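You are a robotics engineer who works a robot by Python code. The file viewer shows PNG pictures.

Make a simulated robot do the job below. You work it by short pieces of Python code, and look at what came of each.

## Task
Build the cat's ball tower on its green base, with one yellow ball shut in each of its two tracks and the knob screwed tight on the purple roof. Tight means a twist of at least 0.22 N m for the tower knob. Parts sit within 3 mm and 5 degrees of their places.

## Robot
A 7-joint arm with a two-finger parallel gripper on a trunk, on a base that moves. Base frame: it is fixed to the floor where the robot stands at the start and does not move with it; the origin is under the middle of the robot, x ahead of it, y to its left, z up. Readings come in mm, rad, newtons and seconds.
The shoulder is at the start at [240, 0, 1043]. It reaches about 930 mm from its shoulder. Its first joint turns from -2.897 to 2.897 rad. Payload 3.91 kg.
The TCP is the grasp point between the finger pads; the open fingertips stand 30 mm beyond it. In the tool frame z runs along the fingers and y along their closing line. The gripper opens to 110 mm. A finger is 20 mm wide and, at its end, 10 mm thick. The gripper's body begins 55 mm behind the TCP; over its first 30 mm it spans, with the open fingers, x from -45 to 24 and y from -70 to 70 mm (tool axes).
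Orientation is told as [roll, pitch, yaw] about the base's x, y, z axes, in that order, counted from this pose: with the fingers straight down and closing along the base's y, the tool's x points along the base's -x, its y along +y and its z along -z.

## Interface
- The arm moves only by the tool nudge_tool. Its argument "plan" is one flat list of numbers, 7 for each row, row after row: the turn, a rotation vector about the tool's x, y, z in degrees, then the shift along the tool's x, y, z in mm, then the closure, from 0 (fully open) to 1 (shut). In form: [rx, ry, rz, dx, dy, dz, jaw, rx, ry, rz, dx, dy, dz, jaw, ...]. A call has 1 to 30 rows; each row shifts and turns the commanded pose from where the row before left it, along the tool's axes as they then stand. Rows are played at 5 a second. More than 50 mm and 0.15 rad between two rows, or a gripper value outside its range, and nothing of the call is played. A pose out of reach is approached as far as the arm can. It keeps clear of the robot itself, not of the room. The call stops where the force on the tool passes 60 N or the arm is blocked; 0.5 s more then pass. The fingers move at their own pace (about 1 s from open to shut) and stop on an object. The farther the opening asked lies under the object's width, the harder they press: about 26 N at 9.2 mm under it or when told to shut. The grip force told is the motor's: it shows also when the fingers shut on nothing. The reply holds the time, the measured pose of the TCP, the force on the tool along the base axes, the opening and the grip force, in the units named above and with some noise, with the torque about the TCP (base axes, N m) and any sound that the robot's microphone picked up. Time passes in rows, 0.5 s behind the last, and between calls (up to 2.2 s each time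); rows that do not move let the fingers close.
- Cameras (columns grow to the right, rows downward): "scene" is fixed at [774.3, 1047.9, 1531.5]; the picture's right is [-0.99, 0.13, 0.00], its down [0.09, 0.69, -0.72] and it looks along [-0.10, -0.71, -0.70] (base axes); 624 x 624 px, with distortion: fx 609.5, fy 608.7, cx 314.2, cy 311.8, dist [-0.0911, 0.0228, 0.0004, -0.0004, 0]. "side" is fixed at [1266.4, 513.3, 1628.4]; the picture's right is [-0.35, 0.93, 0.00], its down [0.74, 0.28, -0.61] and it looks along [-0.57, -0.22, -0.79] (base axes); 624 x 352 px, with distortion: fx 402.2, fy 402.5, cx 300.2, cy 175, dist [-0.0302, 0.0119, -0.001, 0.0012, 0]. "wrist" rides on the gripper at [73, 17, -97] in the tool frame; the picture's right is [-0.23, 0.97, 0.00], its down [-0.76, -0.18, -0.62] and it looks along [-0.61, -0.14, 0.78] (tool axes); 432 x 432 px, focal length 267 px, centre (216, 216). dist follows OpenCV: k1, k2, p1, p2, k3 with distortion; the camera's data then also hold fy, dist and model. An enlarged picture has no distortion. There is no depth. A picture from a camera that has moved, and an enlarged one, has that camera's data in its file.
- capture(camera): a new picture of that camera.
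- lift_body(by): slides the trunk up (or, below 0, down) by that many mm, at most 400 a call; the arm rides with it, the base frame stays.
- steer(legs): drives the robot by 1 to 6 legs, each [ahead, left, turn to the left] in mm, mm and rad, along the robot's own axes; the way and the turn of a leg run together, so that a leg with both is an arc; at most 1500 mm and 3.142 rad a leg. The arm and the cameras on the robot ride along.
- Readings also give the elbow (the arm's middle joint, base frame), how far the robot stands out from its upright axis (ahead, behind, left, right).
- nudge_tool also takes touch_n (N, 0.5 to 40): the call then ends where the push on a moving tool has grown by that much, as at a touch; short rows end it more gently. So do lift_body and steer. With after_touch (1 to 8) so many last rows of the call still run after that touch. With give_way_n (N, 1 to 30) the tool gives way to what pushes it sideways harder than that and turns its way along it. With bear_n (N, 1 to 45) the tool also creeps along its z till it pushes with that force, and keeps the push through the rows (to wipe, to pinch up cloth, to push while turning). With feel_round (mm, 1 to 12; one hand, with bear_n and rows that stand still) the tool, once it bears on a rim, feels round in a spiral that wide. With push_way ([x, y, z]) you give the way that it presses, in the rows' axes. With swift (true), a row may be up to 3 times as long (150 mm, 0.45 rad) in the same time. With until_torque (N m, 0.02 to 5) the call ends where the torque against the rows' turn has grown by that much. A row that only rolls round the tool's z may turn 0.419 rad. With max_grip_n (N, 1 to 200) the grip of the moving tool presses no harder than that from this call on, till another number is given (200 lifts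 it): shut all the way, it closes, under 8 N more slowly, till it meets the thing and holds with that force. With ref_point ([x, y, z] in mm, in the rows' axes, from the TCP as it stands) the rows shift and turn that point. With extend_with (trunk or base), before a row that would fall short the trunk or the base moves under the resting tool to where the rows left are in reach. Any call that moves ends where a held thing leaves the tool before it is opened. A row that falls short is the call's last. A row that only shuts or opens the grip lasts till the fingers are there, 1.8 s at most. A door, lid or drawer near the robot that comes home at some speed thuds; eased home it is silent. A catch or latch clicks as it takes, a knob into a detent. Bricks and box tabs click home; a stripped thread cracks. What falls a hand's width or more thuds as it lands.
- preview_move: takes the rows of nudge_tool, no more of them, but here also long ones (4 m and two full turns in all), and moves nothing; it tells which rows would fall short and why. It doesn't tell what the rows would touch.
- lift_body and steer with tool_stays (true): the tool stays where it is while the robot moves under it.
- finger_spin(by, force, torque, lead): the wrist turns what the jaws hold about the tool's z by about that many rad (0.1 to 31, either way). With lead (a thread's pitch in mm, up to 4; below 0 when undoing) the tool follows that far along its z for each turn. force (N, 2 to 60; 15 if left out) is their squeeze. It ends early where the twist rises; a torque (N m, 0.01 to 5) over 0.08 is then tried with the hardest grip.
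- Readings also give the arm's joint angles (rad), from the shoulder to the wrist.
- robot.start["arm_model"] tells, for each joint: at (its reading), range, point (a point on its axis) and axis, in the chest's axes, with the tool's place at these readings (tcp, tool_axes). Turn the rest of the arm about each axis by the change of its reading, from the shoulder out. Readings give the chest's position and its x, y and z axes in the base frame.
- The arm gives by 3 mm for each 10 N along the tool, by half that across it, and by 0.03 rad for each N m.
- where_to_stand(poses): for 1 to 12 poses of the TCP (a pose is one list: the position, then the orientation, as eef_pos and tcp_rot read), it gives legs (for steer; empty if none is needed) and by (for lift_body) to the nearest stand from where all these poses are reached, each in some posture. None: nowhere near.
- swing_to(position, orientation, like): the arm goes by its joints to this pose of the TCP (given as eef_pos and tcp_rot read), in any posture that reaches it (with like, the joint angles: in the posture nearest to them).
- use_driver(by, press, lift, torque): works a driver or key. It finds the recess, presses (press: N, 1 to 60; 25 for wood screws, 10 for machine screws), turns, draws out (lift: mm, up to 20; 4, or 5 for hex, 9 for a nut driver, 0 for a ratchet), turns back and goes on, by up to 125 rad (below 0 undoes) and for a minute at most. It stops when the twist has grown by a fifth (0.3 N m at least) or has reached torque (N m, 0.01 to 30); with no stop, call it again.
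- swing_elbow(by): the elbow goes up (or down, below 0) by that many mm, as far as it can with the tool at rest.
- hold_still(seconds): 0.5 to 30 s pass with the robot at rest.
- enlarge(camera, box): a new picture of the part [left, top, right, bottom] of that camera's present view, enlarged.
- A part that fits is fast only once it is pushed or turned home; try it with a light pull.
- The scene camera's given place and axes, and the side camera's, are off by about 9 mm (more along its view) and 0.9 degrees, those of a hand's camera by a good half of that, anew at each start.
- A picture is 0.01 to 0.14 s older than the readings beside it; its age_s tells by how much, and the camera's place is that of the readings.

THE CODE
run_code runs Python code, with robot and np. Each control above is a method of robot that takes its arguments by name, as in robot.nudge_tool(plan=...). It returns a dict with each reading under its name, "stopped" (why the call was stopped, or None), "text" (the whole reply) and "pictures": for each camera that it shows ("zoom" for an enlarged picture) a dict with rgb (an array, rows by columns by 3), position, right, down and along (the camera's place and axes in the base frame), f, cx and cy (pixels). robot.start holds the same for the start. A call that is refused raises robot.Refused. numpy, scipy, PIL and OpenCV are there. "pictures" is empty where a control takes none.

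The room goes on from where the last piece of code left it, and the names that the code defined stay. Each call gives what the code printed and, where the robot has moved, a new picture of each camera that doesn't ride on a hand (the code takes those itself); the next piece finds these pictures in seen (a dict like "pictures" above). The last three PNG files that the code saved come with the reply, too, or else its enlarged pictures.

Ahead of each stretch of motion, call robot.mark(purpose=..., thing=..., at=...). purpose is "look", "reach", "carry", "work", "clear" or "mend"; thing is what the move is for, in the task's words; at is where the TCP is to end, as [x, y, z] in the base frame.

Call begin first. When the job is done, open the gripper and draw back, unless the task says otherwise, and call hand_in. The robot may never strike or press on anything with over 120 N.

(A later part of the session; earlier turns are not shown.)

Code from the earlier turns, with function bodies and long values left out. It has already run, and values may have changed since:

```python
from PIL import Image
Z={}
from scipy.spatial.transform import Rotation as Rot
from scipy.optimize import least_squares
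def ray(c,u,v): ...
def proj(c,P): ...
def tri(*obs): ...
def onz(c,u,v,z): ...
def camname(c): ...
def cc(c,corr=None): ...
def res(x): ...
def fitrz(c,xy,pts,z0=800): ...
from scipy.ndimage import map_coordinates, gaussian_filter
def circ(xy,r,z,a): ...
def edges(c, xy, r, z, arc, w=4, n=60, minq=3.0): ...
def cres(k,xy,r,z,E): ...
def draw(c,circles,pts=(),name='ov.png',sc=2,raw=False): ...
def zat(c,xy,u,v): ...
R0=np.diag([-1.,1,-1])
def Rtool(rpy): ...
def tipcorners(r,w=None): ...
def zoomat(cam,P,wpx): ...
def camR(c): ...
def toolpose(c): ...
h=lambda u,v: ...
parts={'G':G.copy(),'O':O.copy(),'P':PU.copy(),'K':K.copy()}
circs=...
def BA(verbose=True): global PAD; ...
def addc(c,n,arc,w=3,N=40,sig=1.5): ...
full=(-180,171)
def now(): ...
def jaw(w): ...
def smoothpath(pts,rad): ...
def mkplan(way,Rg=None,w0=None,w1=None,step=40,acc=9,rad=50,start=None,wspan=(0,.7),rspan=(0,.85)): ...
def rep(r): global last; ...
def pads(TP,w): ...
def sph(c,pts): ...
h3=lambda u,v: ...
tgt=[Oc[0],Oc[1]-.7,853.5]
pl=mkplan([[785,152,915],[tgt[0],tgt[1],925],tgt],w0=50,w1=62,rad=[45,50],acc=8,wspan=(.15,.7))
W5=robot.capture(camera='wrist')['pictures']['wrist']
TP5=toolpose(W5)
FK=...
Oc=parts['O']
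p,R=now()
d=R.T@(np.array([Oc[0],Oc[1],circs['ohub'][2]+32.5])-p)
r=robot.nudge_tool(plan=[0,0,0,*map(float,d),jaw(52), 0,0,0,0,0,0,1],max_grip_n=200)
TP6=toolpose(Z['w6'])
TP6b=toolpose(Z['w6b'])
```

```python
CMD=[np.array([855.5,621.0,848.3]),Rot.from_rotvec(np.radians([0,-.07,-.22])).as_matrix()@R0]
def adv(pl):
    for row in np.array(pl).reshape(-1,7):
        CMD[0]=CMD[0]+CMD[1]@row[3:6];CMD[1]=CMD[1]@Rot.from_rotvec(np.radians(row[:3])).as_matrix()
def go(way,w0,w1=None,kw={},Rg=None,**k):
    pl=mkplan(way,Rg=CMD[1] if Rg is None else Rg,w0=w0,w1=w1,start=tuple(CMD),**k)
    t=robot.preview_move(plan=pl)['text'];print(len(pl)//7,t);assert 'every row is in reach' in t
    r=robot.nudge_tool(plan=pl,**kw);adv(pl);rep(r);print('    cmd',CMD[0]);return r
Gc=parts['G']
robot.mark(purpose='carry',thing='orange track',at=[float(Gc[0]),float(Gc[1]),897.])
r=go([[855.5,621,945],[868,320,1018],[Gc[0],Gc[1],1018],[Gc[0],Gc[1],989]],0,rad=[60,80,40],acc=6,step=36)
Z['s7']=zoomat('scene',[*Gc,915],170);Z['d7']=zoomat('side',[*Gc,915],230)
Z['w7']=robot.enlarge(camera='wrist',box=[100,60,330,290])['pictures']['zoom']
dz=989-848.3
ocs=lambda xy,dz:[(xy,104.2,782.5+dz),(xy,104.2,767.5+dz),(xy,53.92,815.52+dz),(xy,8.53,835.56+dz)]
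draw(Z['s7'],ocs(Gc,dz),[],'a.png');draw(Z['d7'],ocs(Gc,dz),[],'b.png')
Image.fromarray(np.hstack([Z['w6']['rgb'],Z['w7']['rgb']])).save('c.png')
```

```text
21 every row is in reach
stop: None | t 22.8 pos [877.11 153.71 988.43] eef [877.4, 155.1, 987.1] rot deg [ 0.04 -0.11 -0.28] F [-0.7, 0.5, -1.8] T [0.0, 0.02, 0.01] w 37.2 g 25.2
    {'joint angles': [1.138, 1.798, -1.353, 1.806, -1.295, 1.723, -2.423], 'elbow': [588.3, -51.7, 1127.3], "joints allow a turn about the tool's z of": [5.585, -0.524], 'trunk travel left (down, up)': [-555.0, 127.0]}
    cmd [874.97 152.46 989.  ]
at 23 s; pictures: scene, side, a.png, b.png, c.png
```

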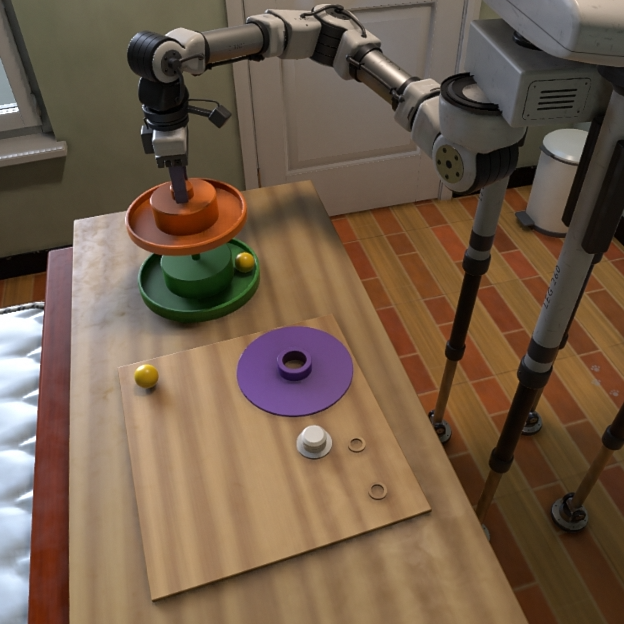

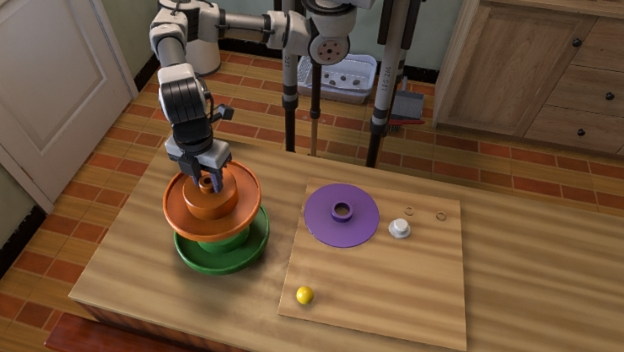

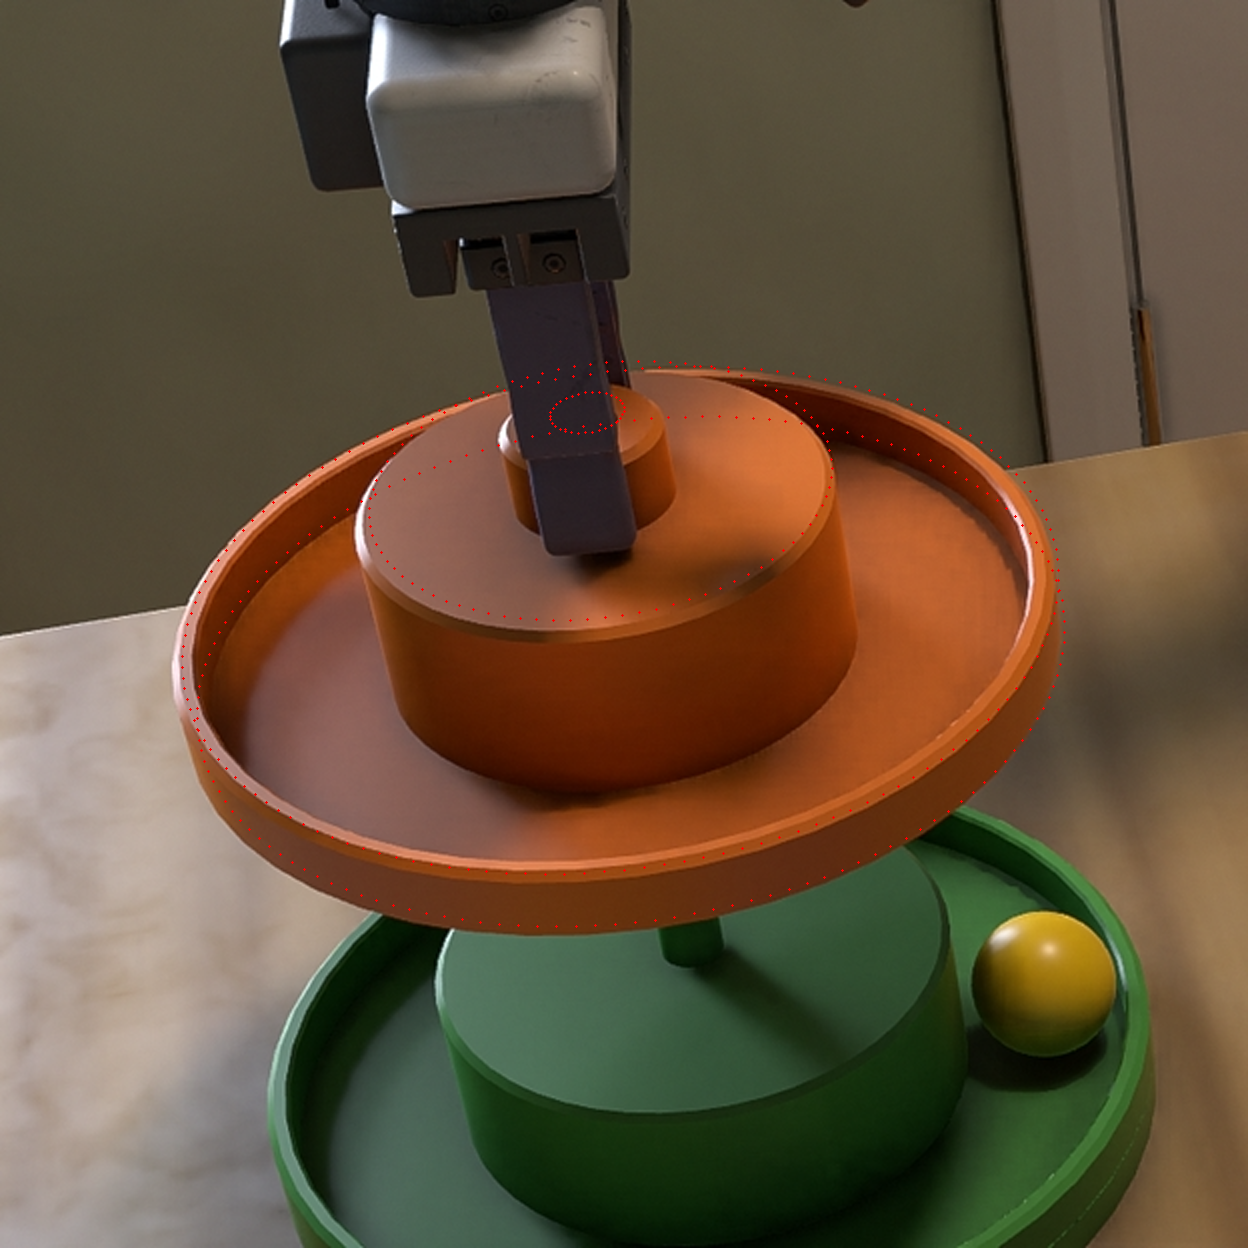

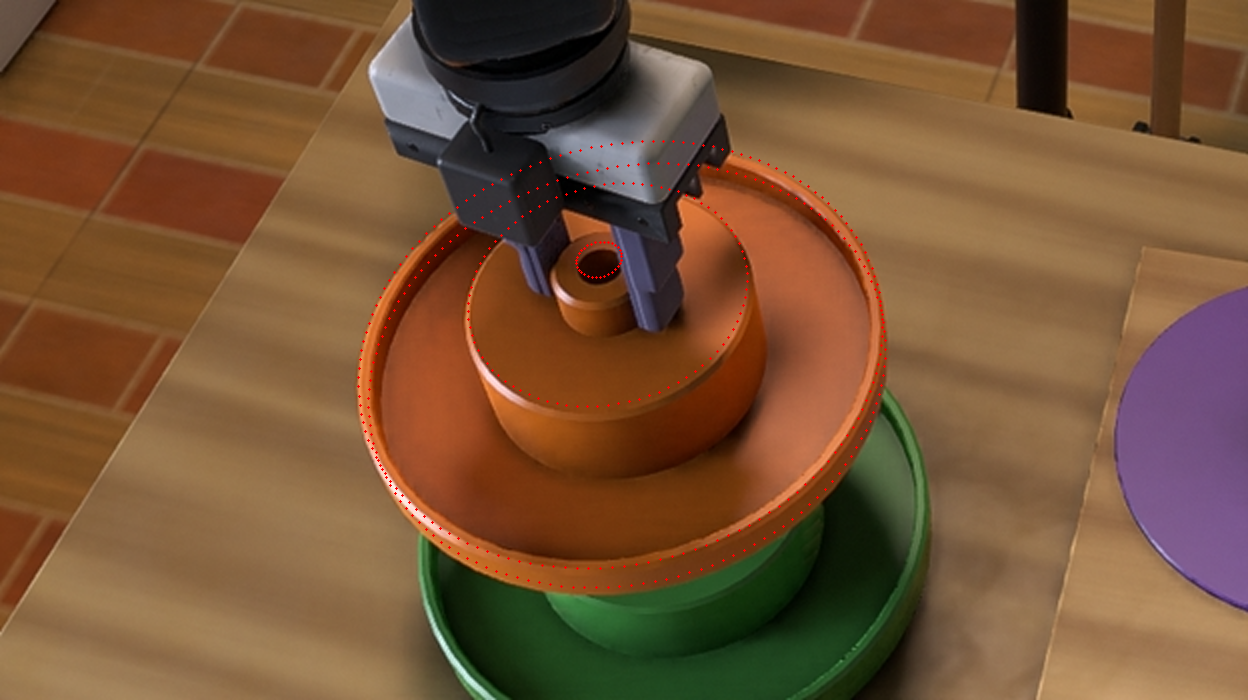

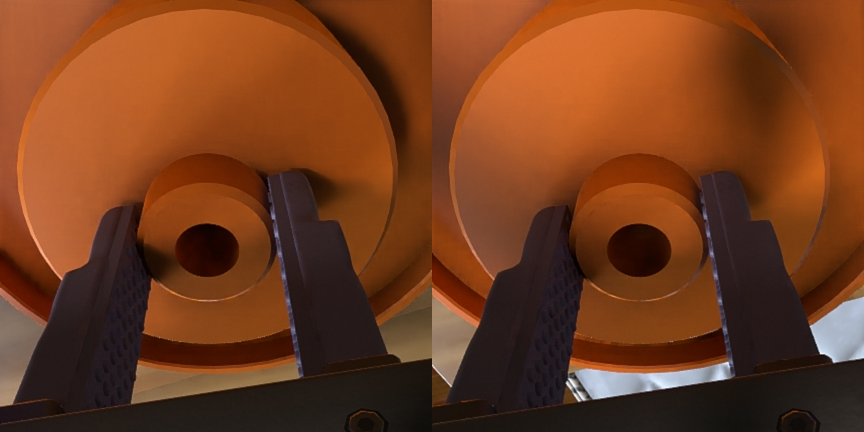

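```python
def fitpart(obs,x0,ws=(4,2.5,2)):
    # obs: (pic,r,zrel,arc,N); x0=[x,y,z]
    x=np.array(x0,float)
    for w in ws:
        EE=[edges(c,x[:2],r_,x[2]+z_,arc,w=w,n=N) for c,r_,z_,arc,N in obs];ks=[cc(o[0]) for o in obs]
        f=lambda x:[cres(k,x[:2],o[1],x[2]+o[2],E) for k,o,E in zip(ks,obs,EE)]
        x=least_squares(lambda x:np.concatenate(f(x)),x,loss='soft_l1',f_scale=.4).x
    print('fit',x,[(len(e),round(float(np.median(e)),2),round(float(np.std(e)),2)) for e in f(x) if len(e)]);return x,EE
Z['s7b']=zoomat('scene',[*Gc,955],84);Z['d7b']=zoomat('side',[*Gc,958],104)
obs=[(Z['s7b'],53.92,0,(-60,20),30),(Z['s7b'],53.92,0,(125,150),10),(Z['s7b'],53.92,0,(215,240),10),(Z['d7b'],8.53,20.04,full,30),(Z['d7b'],53.92,0,(-5,70),20)]
x,EE=fitpart(obs,[Gc[0]+1.5,Gc[1]+.8,954.5],ws=(5,3,2))
print('offset',x[:2]-Gc)
draw(Z['s7b'],ocs(x[:2],x[2]-815.52),EE[:3],'a.png');draw(Z['d7b'],ocs(x[:2],x[2]-815.52),EE[3:],'b.png')
```

```text
fit [876.85 153.67 954.24] [(28, 0.01, 0.22), (10, -0.13, 0.27), (10, 0.49, 0.62), (30, -0.05, 0.52), (20, 0.0, 0.2)]
offset [1.88 1.21]
at 23 s; pictures: a.png, b.png
```

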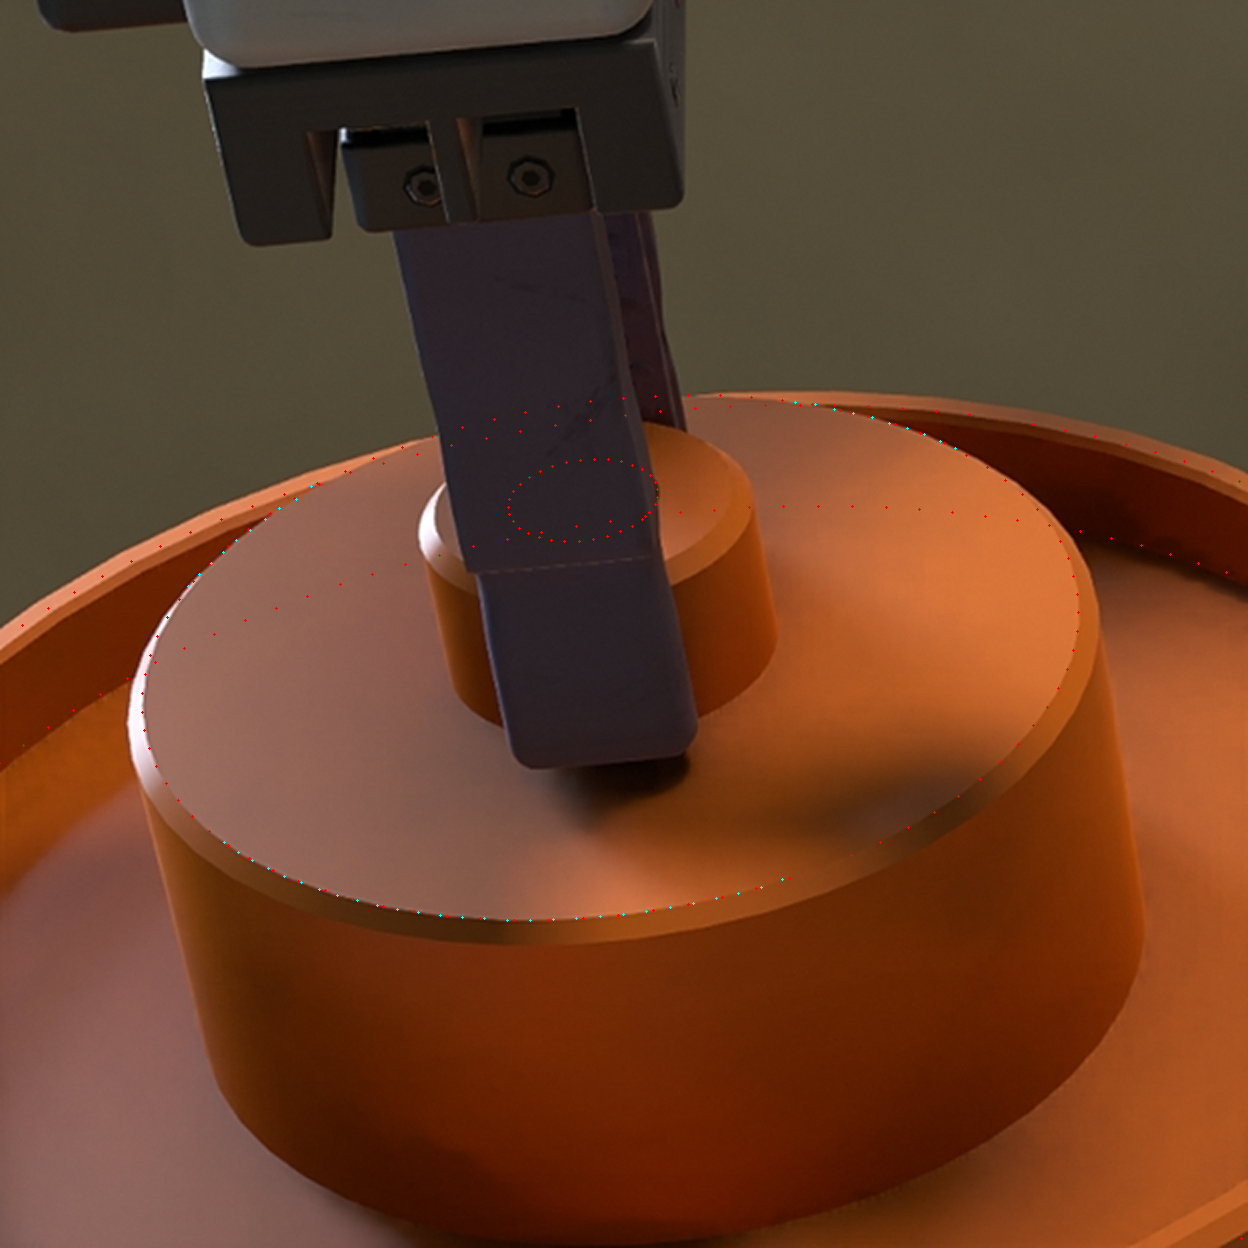

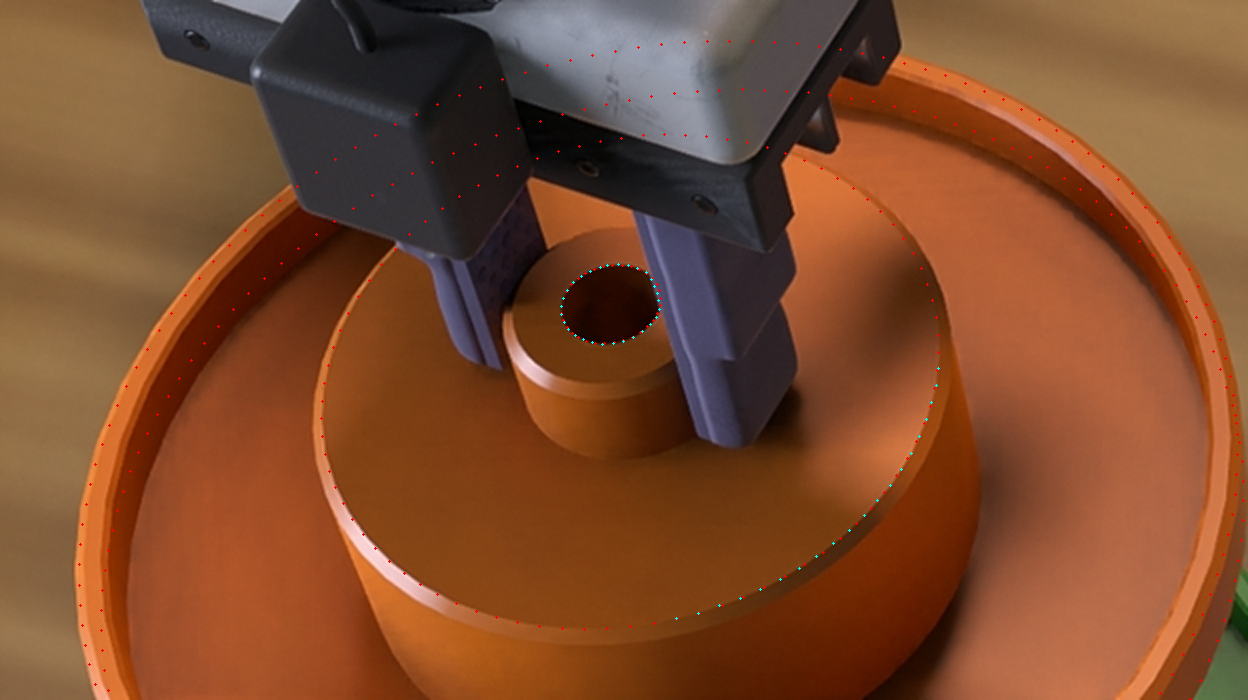

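```python
def steps(ds,j):
    return [float(v) for d in ds for v in [0,0,0,*(CMD[1].T@np.array(d,float)),j]]
pl=steps([[-1.4,-.9,-3],[-.5,-.3,-5]]+[[0,0,-5]]*15+[[0,0,-3]]+[[0,0,-1.5]]*6,1)
r=robot.nudge_tool(plan=pl,touch_n=6);rep(r)
Z['s8']=zoomat('scene',[*Gc,850],140);Z['d8']=zoomat('side',[*Gc,868],104)
Z['w8']=robot.enlarge(camera='wrist',box=[100,60,330,290])['pictures']['zoom']
dz=815.91-767.5
draw(Z['s8'],ocs(Gc,dz),[],'a.png');draw(Z['d8'],ocs(Gc,dz),[],'b.png');draw(Z['w8'],[],[],'c.png')
```

```text
stop: stopped in row 24: the force on the tool changed by as much as was asked; the commanded pose now lies on the row's line, as far along as the tool got | t 28.5 pos [874.59 152.7  894.07] eef [876.0, 154.1, 895.4] rot deg [ 0.04 -0.06 -0.37] F [0.7, -0.9, -0.1] T [0.04, 0.06, 0.02] w 37.2 g 25.8
    {'joint angles': [1.157, 1.682, -1.497, 1.885, -1.442, 1.606, -2.402], 'elbow': [583.1, -63.1, 1079.9], "joints allow a turn about the tool's z of": [5.585, -0.524], 'trunk travel left (down, up)': [-555.0, 127.0], 'stopped in row 24': "the force on the tool changed by as much as was asked; the commanded pose now lies on the row's line, as far along as the tool got"}
at 28 s; pictures: scene, side, a.png, b.png, c.png
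```

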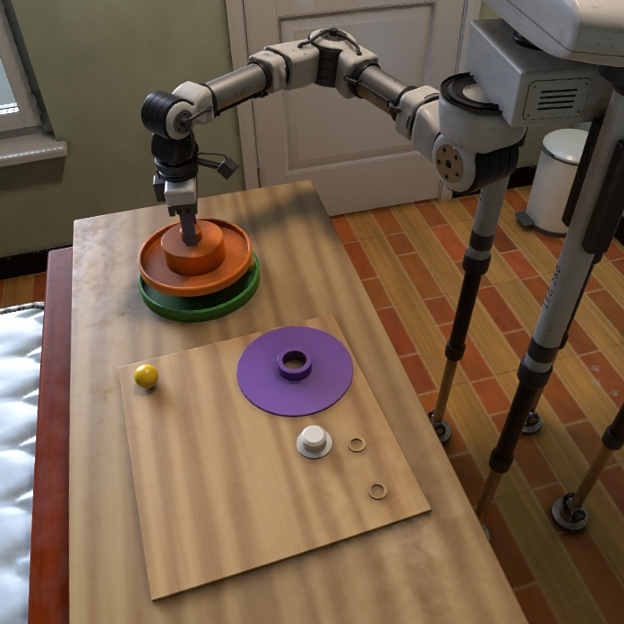

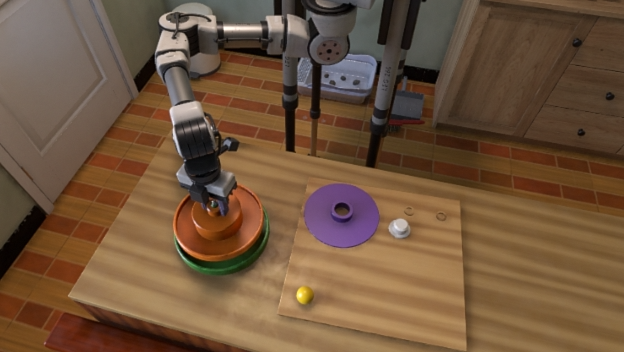

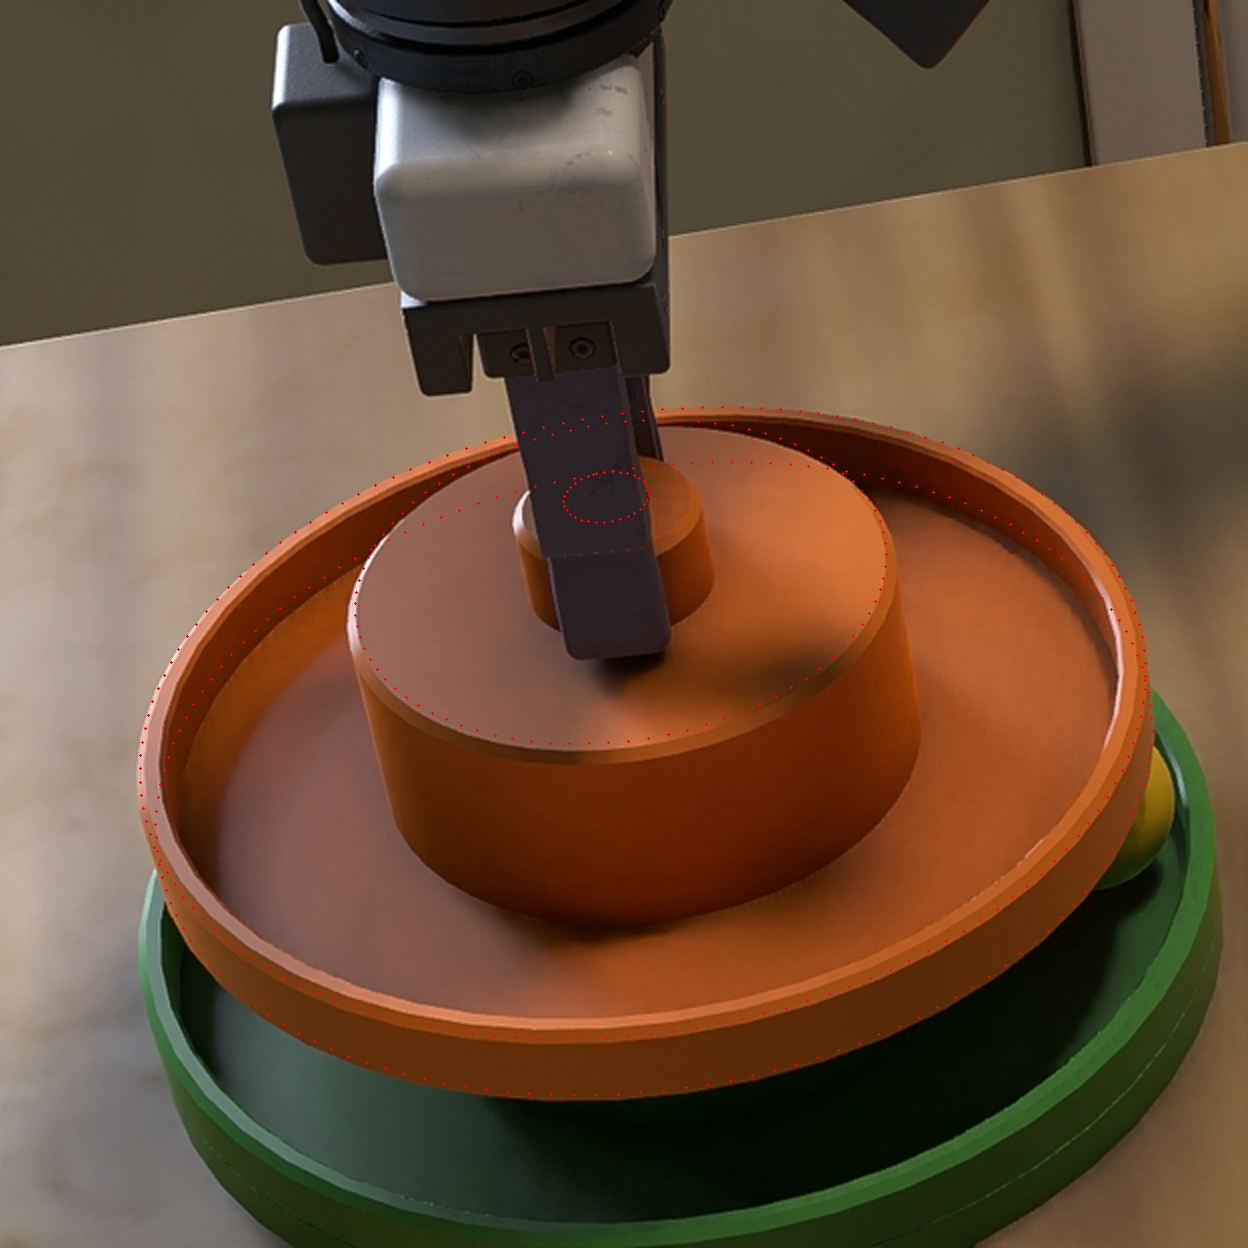

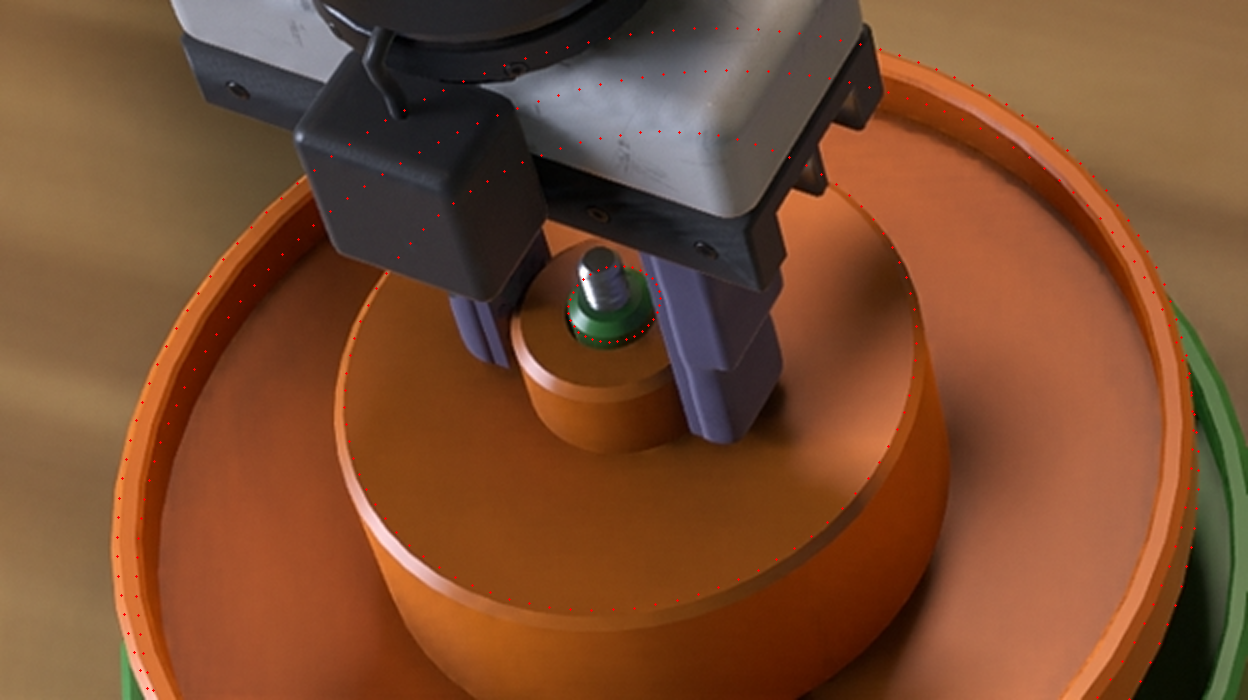

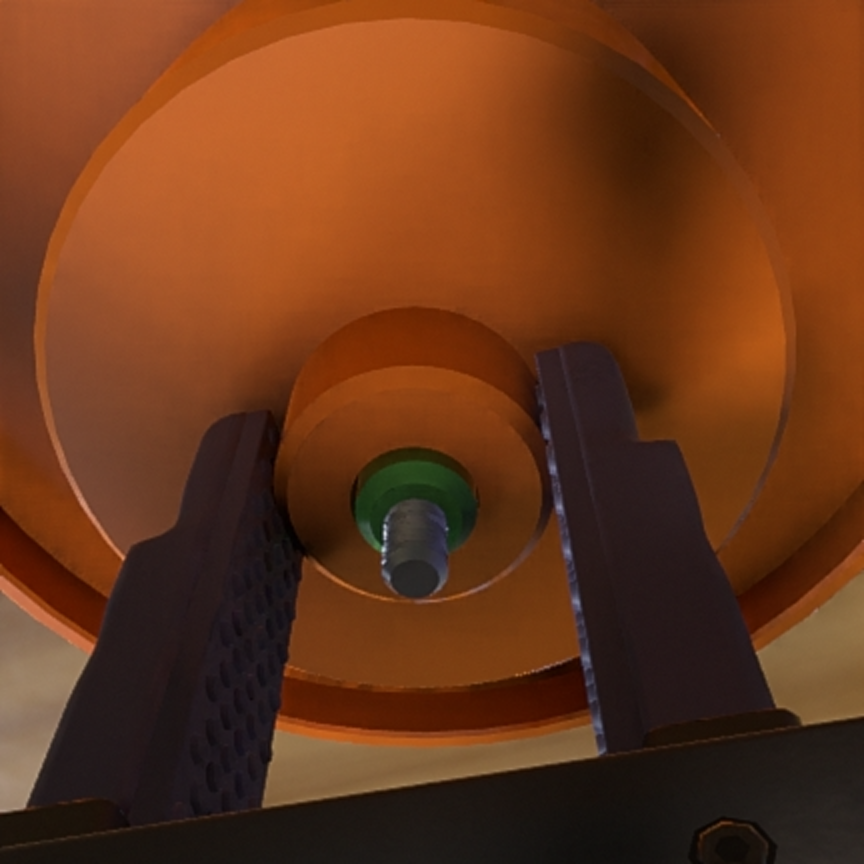

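```python
obs=[(Z['s8'],53.92,0,(-60,20),30),(Z['s8'],53.92,0,(125,150),10),(Z['s8'],53.92,0,(215,240),10),(Z['d8'],53.92,0,(-5,70),20)]
xO,EE=fitpart(obs,[Gc[0],Gc[1],862.7],ws=(2.5,2))
Z['sb']=zoomat('scene',[961,400,786],52);Z['db']=zoomat('side',[961,400,786],60)
def ballfit(c,P,r=19.2):
    k=cc(c);P=np.array(P,float)
    for w in(14,5):
        d=P-k['position'];L=np.linalg.norm(d);d/=L;e1=np.cross(d,[0,0,1]);e1/=np.linalg.norm(e1);e2=np.cross(d,e1)
        a=np.linspace(0,2*np.pi,48,endpoint=False);q=proj(k,P+r*(np.outer(np.cos(a),e1)+np.outer(np.sin(a),e2)));c0=proj(k,P)[0]
        im=gaussian_filter(c['rgb'].astype(float),(1,1,0));s=np.arange(-w,w,.25);E=[]
        for qi in q:
            n=(qi-c0)/np.linalg.norm(qi-c0);pp=qi+s[:,None]*n
            pr=np.stack([map_coordinates(im[...,j],[pp[:,1],pp[:,0]],order=1) for j in range(3)],1)
            g=np.linalg.norm(gaussian_filter(pr,(2,0),order=(1,0),mode='nearest'),axis=1);E.append(pp[g.argmax()])
        D=np.array([ray(k,*e)[1] for e in E])
        def f(x):
            n=d+x[0]*e1+x[1]*e2;n/=np.linalg.norm(n);return (np.arccos(D@n)-x[2])*k['f']
        x=least_squares(f,[0,0,r/L],loss='cauchy',f_scale=.7,x_scale=1e-3).x
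        n=d+x[0]*e1+x[1]*e2;P=k['position']+n/np.linalg.norm(n)*L
    print('r',np.sin(x[2])*L);return proj(k,P)[0],np.array(E)
ua,Ea=ballfit(Z['sb'],[961,401,786]);ub,Eb=ballfit(Z['db'],[961,401,786])
B2,e=tri((cc(Z['sb']),*ua),(cc(Z['db']),*ub));print(B2,e)
draw(Z['sb'],[],[Ea],'a.png',sc=1);draw(Z['db'],[],[Eb],'b.png',sc=1)
```

```text
fit [875.4  151.59 861.62] [(28, -0.13, 0.11), (10, -0.14, 0.21), (10, 0.01, 0.45), (20, 0.1, 0.13)]
r 18.978403685964615
r 18.95620243584355
[961.22 401.8  786.25] [0.0, 0.0]
at 28 s; pictures: a.png, b.png
```

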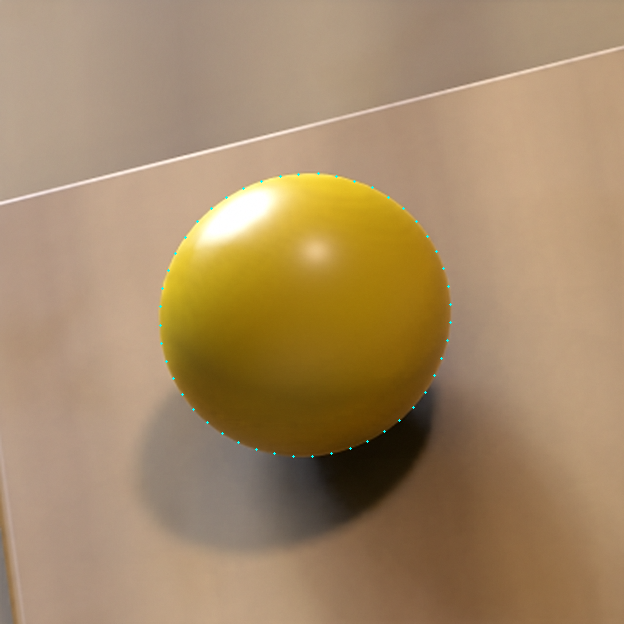

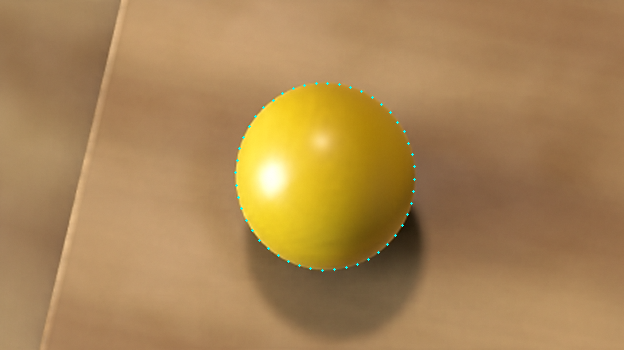

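```python
CMD[0]=np.array([875.3,152.3,894.7])
robot.mark(purpose='clear',thing='orange track',at=[875,152,895])
r=robot.nudge_tool(plan=[0,0,0,0,0,0,jaw(60)]);rep(r)
robot.mark(purpose='reach',thing='second yellow ball',at=[float(B2[0]),float(B2[1]),803.5])
r=go([[875.3,152.3,965],[B2[0],B2[1],925],[B2[0],B2[1],804]],60,rad=[35,70],acc=8)
W9=robot.capture(camera='wrist')['pictures']['wrist'];TP9=toolpose(W9)
Z['w9']=robot.enlarge(camera='wrist',box=[130,110,300,280])['pictures']['zoom']
uc,Ec=ballfit(Z['w9'],B2);pb=onz(cc(Z['w9']),*uc,B2[2]);print(pb,'in tool',TP9[1].T@(pb-TP9[0]))
draw(Z['w9'],[],[Ec],'a.png')
```

```text
stop: None | t 29.2 pos [874.58 152.72 893.95] eef [876.0, 154.1, 895.4] rot deg [ 0.05 -0.05 -0.36] F [1.0, 0.2, 0.7] T [-0.01, -0.01, -0.03] w 60.0 g 0.1
    {'mean force': [-0.05, 0.02, 0.18], 'joint angles': [1.157, 1.682, -1.497, 1.885, -1.442, 1.606, -2.402], 'elbow': [583.1, -63.1, 1079.9], "joints allow a turn about the tool's z of": [5.585, -0.524], 'trunk travel left (down, up)': [-555.0, 127.0]}
15 every row is in reach
stop: None | t 32.7 pos [961.39 401.   804.36] eef [960.8, 403.5, 803.0] rot deg [ 0.02 -0.06 -0.34] F [0.2, 0.5, 0.4] T [-0.01, 0.0, -0.01] w 60.0 g 0.0
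    {'joint angles': [0.482, 1.599, -1.684, 1.506, -1.534, 1.461, -2.114], 'elbow': [746.2, 117.1, 1047.1], "joints allow a turn about the tool's z of": [5.061, -0.873], 'trunk travel left (down, up)': [-555.0, 127.0]}
    cmd [961.22 401.8  804.  ]
r 19.10893929791338
[963.33 401.31 786.25] in tool [-1.92  0.31 18.11]
at 33 s; pictures: scene, side, a.png
```

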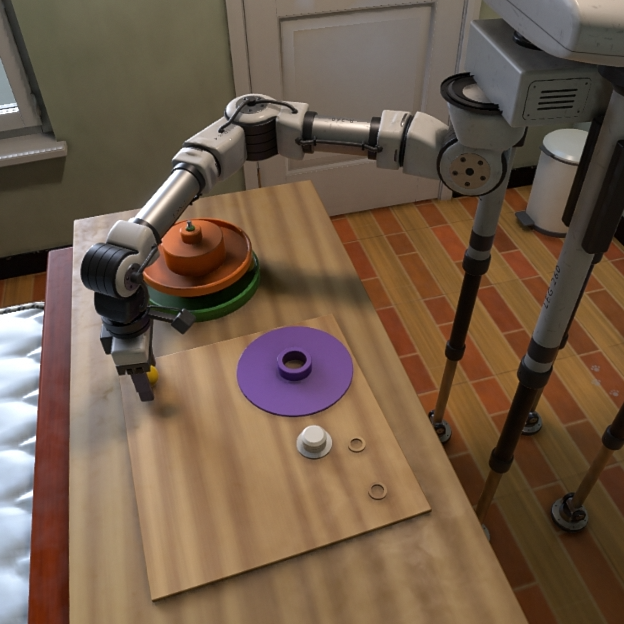

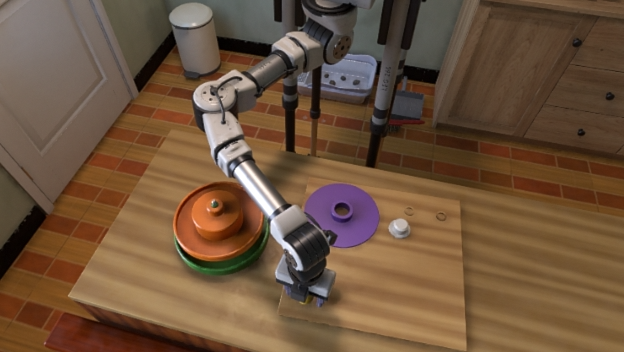

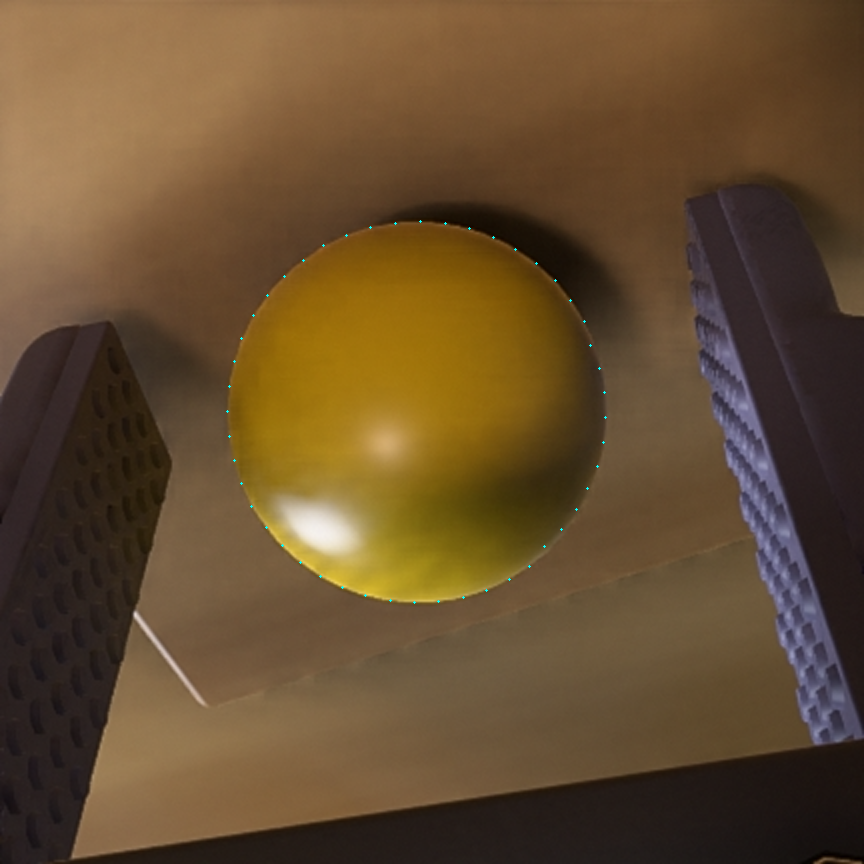

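```python
r=robot.nudge_tool(plan=[0,0,0,0,0,0,1],max_grip_n=14);rep(r)
assert 34<r['gripper_width']<40
tx=Gc[0]-78.8
robot.mark(purpose='carry',thing='second yellow ball',at=[float(tx),float(Gc[1]),855.])
r=go([[B2[0],B2[1],925],[tx,Gc[1]-.3,945],[tx,Gc[1]-.3,861]],0,rad=[70,35],acc=7)
Z['w10']=robot.enlarge(camera='wrist',box=[70,40,412,382])['pictures']['zoom']
Z['s10']=zoomat('scene',[tx,Gc[1],845],70)
draw(Z['w10'],[],[],'a.png');draw(Z['s10'],[],[],'b.png',sc=1)
```

```text
stop: None | t 34.3 pos [961.51 400.98 804.88] eef [961.6, 403.1, 802.9] rot deg [ 0.01 -0.07 -0.34] F [0.5, 0.1, -0.1] T [0.04, -0.01, -0.03] w 36.7 g 12.9
    {'mean force': [-0.18, 0.02, 0.11], 'joint angles': [0.482, 1.6, -1.682, 1.506, -1.534, 1.461, -2.114], 'elbow': [745.4, 114.4, 1047.7], "joints allow a turn about the tool's z of": [5.061, -0.873], 'trunk travel left (down, up)': [-555.0, 127.0]}
17 every row is in reach
stop: None | t 38.0 pos [795.07 151.5  859.73] eef [796.6, 153.6, 861.0] rot deg [ 0.04 -0.03 -0.29] F [-0.1, 0.3, -0.6] T [-0.04, -0.02, 0.01] w 36.7 g 12.5
    {'joint angles': [1.333, 1.642, -1.536, 2.164, -1.492, 1.56, -2.306], 'elbow': [525.9, -91.0, 1067.9], "joints allow a turn about the tool's z of": [5.236, -0.698], 'trunk travel left (down, up)': [-555.0, 127.0]}
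    cmd [796.17 152.16 861.  ]
at 38 s; pictures: scene, side, a.png, b.png
```

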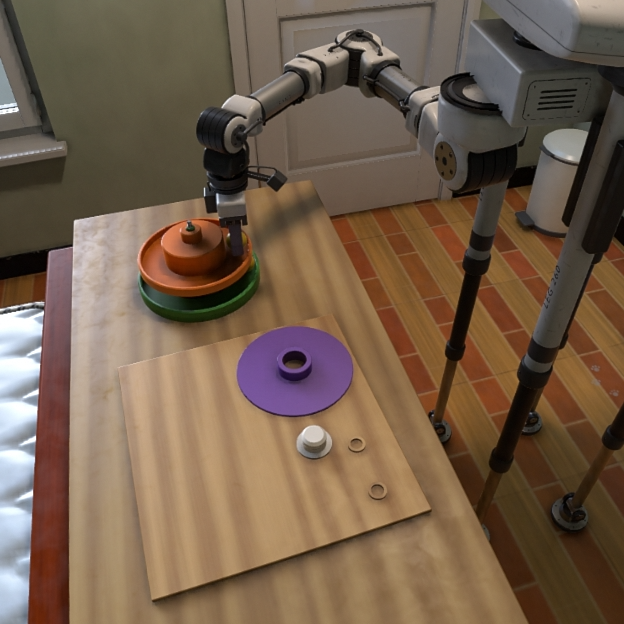

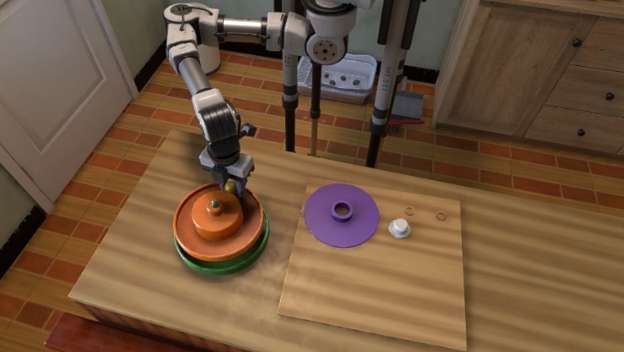

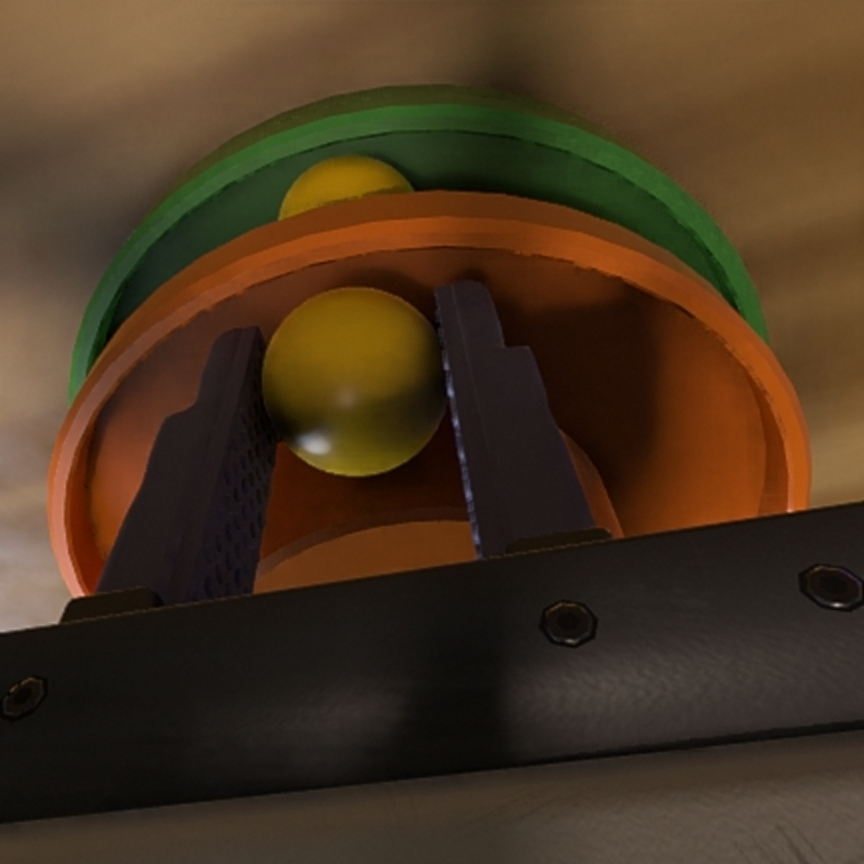

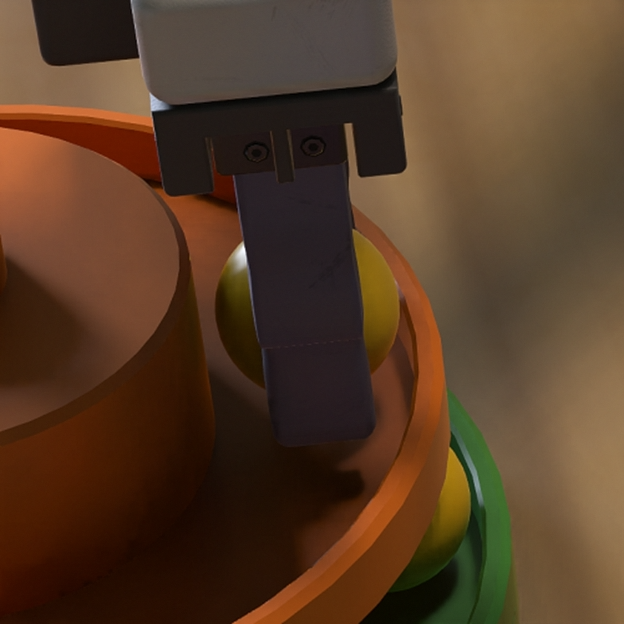

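```python
r=robot.nudge_tool(plan=steps([[0,0,-2.5],[0,0,-2]]+[[0,0,-1.2]]*7,1),touch_n=2.5);rep(r)
assert r['stopped']
zz=(now()[0][2]+r['eef_pos'][2])/2;assert 851<zz<859
CMD[0]=np.array([CMD[0][0]-.3,CMD[0][1],zz+.3])
robot.mark(purpose='clear',thing='second yellow ball',at=[float(v) for v in CMD[0]])
r=robot.nudge_tool(plan=[0,0,0,0,0,0,jaw(50)]);rep(r)
Pc=parts['P']
robot.mark(purpose='reach',thing='purple roof',at=[float(Pc[0]),float(Pc[1]),805.])
r=go([[CMD[0][0],CMD[0][1],945],[Pc[0],Pc[1],905],[Pc[0],Pc[1],805.5]],50,78,rad=[40,60],acc=8,wspan=(.18,.7))
Z['w11']=robot.enlarge(camera='wrist',box=[100,60,330,290])['pictures']['zoom'];TP11=toolpose(Z['w11'])
x,EE=fitpart([(Z['w11'],19.51,0,full,40)],[*Pc,791.8],ws=(9,4,2));print('in tool',TP11[1].T@(x-TP11[0]))
draw(Z['w11'],[(Pc,19.51,791.8)],EE,'a.png')
```

```text
stop: stopped in row 6: the force on the tool changed by as much as was asked; the commanded pose now lies on the row's line, as far along as the tool got | t 39.7 pos [796.52 151.03 852.7 ] eef [796.2, 153.2, 853.5] rot deg [-0.04 -0.07 -0.33] F [0.2, 1.0, 0.6] T [0.01, -0.01, 0.0] w 36.7 g 12.8
    {'joint angles': [1.333, 1.634, -1.552, 2.164, -1.508, 1.552, -2.306], 'elbow': [527.8, -87.6, 1062.3], "joints allow a turn about the tool's z of": [5.236, -0.698], 'trunk travel left (down, up)': [-555.0, 128.0], 'stopped in row 6': "the force on the tool changed by as much as was asked; the commanded pose now lies on the row's line, as far along as the tool got"}
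stop: None | t 40.5 pos [796.52 151.03 852.7 ] eef [796.2, 153.2, 853.5] rot deg [-0.03 -0.07 -0.33] F [-0.2, -0.5, -0.2] T [-0.03, -0.01, 0.01] w 50.5 g 0.1
    {'mean force': [0.16, -0.1, 0.09], 'joint angles': [1.333, 1.634, -1.552, 2.164, -1.508, 1.552, -2.306], 'elbow': [527.8, -87.6, 1062.3], "joints allow a turn about the tool's z of": [5.236, -0.698], 'trunk travel left (down, up)': [-555.0, 128.0]}
15 every row is in reach
stop: None | t 44.0 pos [724.45 407.19 806.77] eef [723.6, 408.4, 805.1] rot deg [-0.02 -0.05 -0.14] F [0.9, 0.9, -0.5] T [-0.02, -0.01, -0.01] w 77.7 g 0.1
    {'joint angles': [0.677, 1.707, -1.724, 2.318, -1.574, 1.365, -1.51], 'elbow': [711.9, 56.5, 1079.2], "joints allow a turn about the tool's z of": [4.538, -1.396], 'trunk travel left (down, up)': [-555.0, 128.0]}
    cmd [724.04 409.12 805.5 ]
fit [725.66 409.64 793.31] [(40, 0.02, 0.13)]
in tool [-1.19  2.46 13.46]
at 44 s; pictures: scene, side, a.png
```

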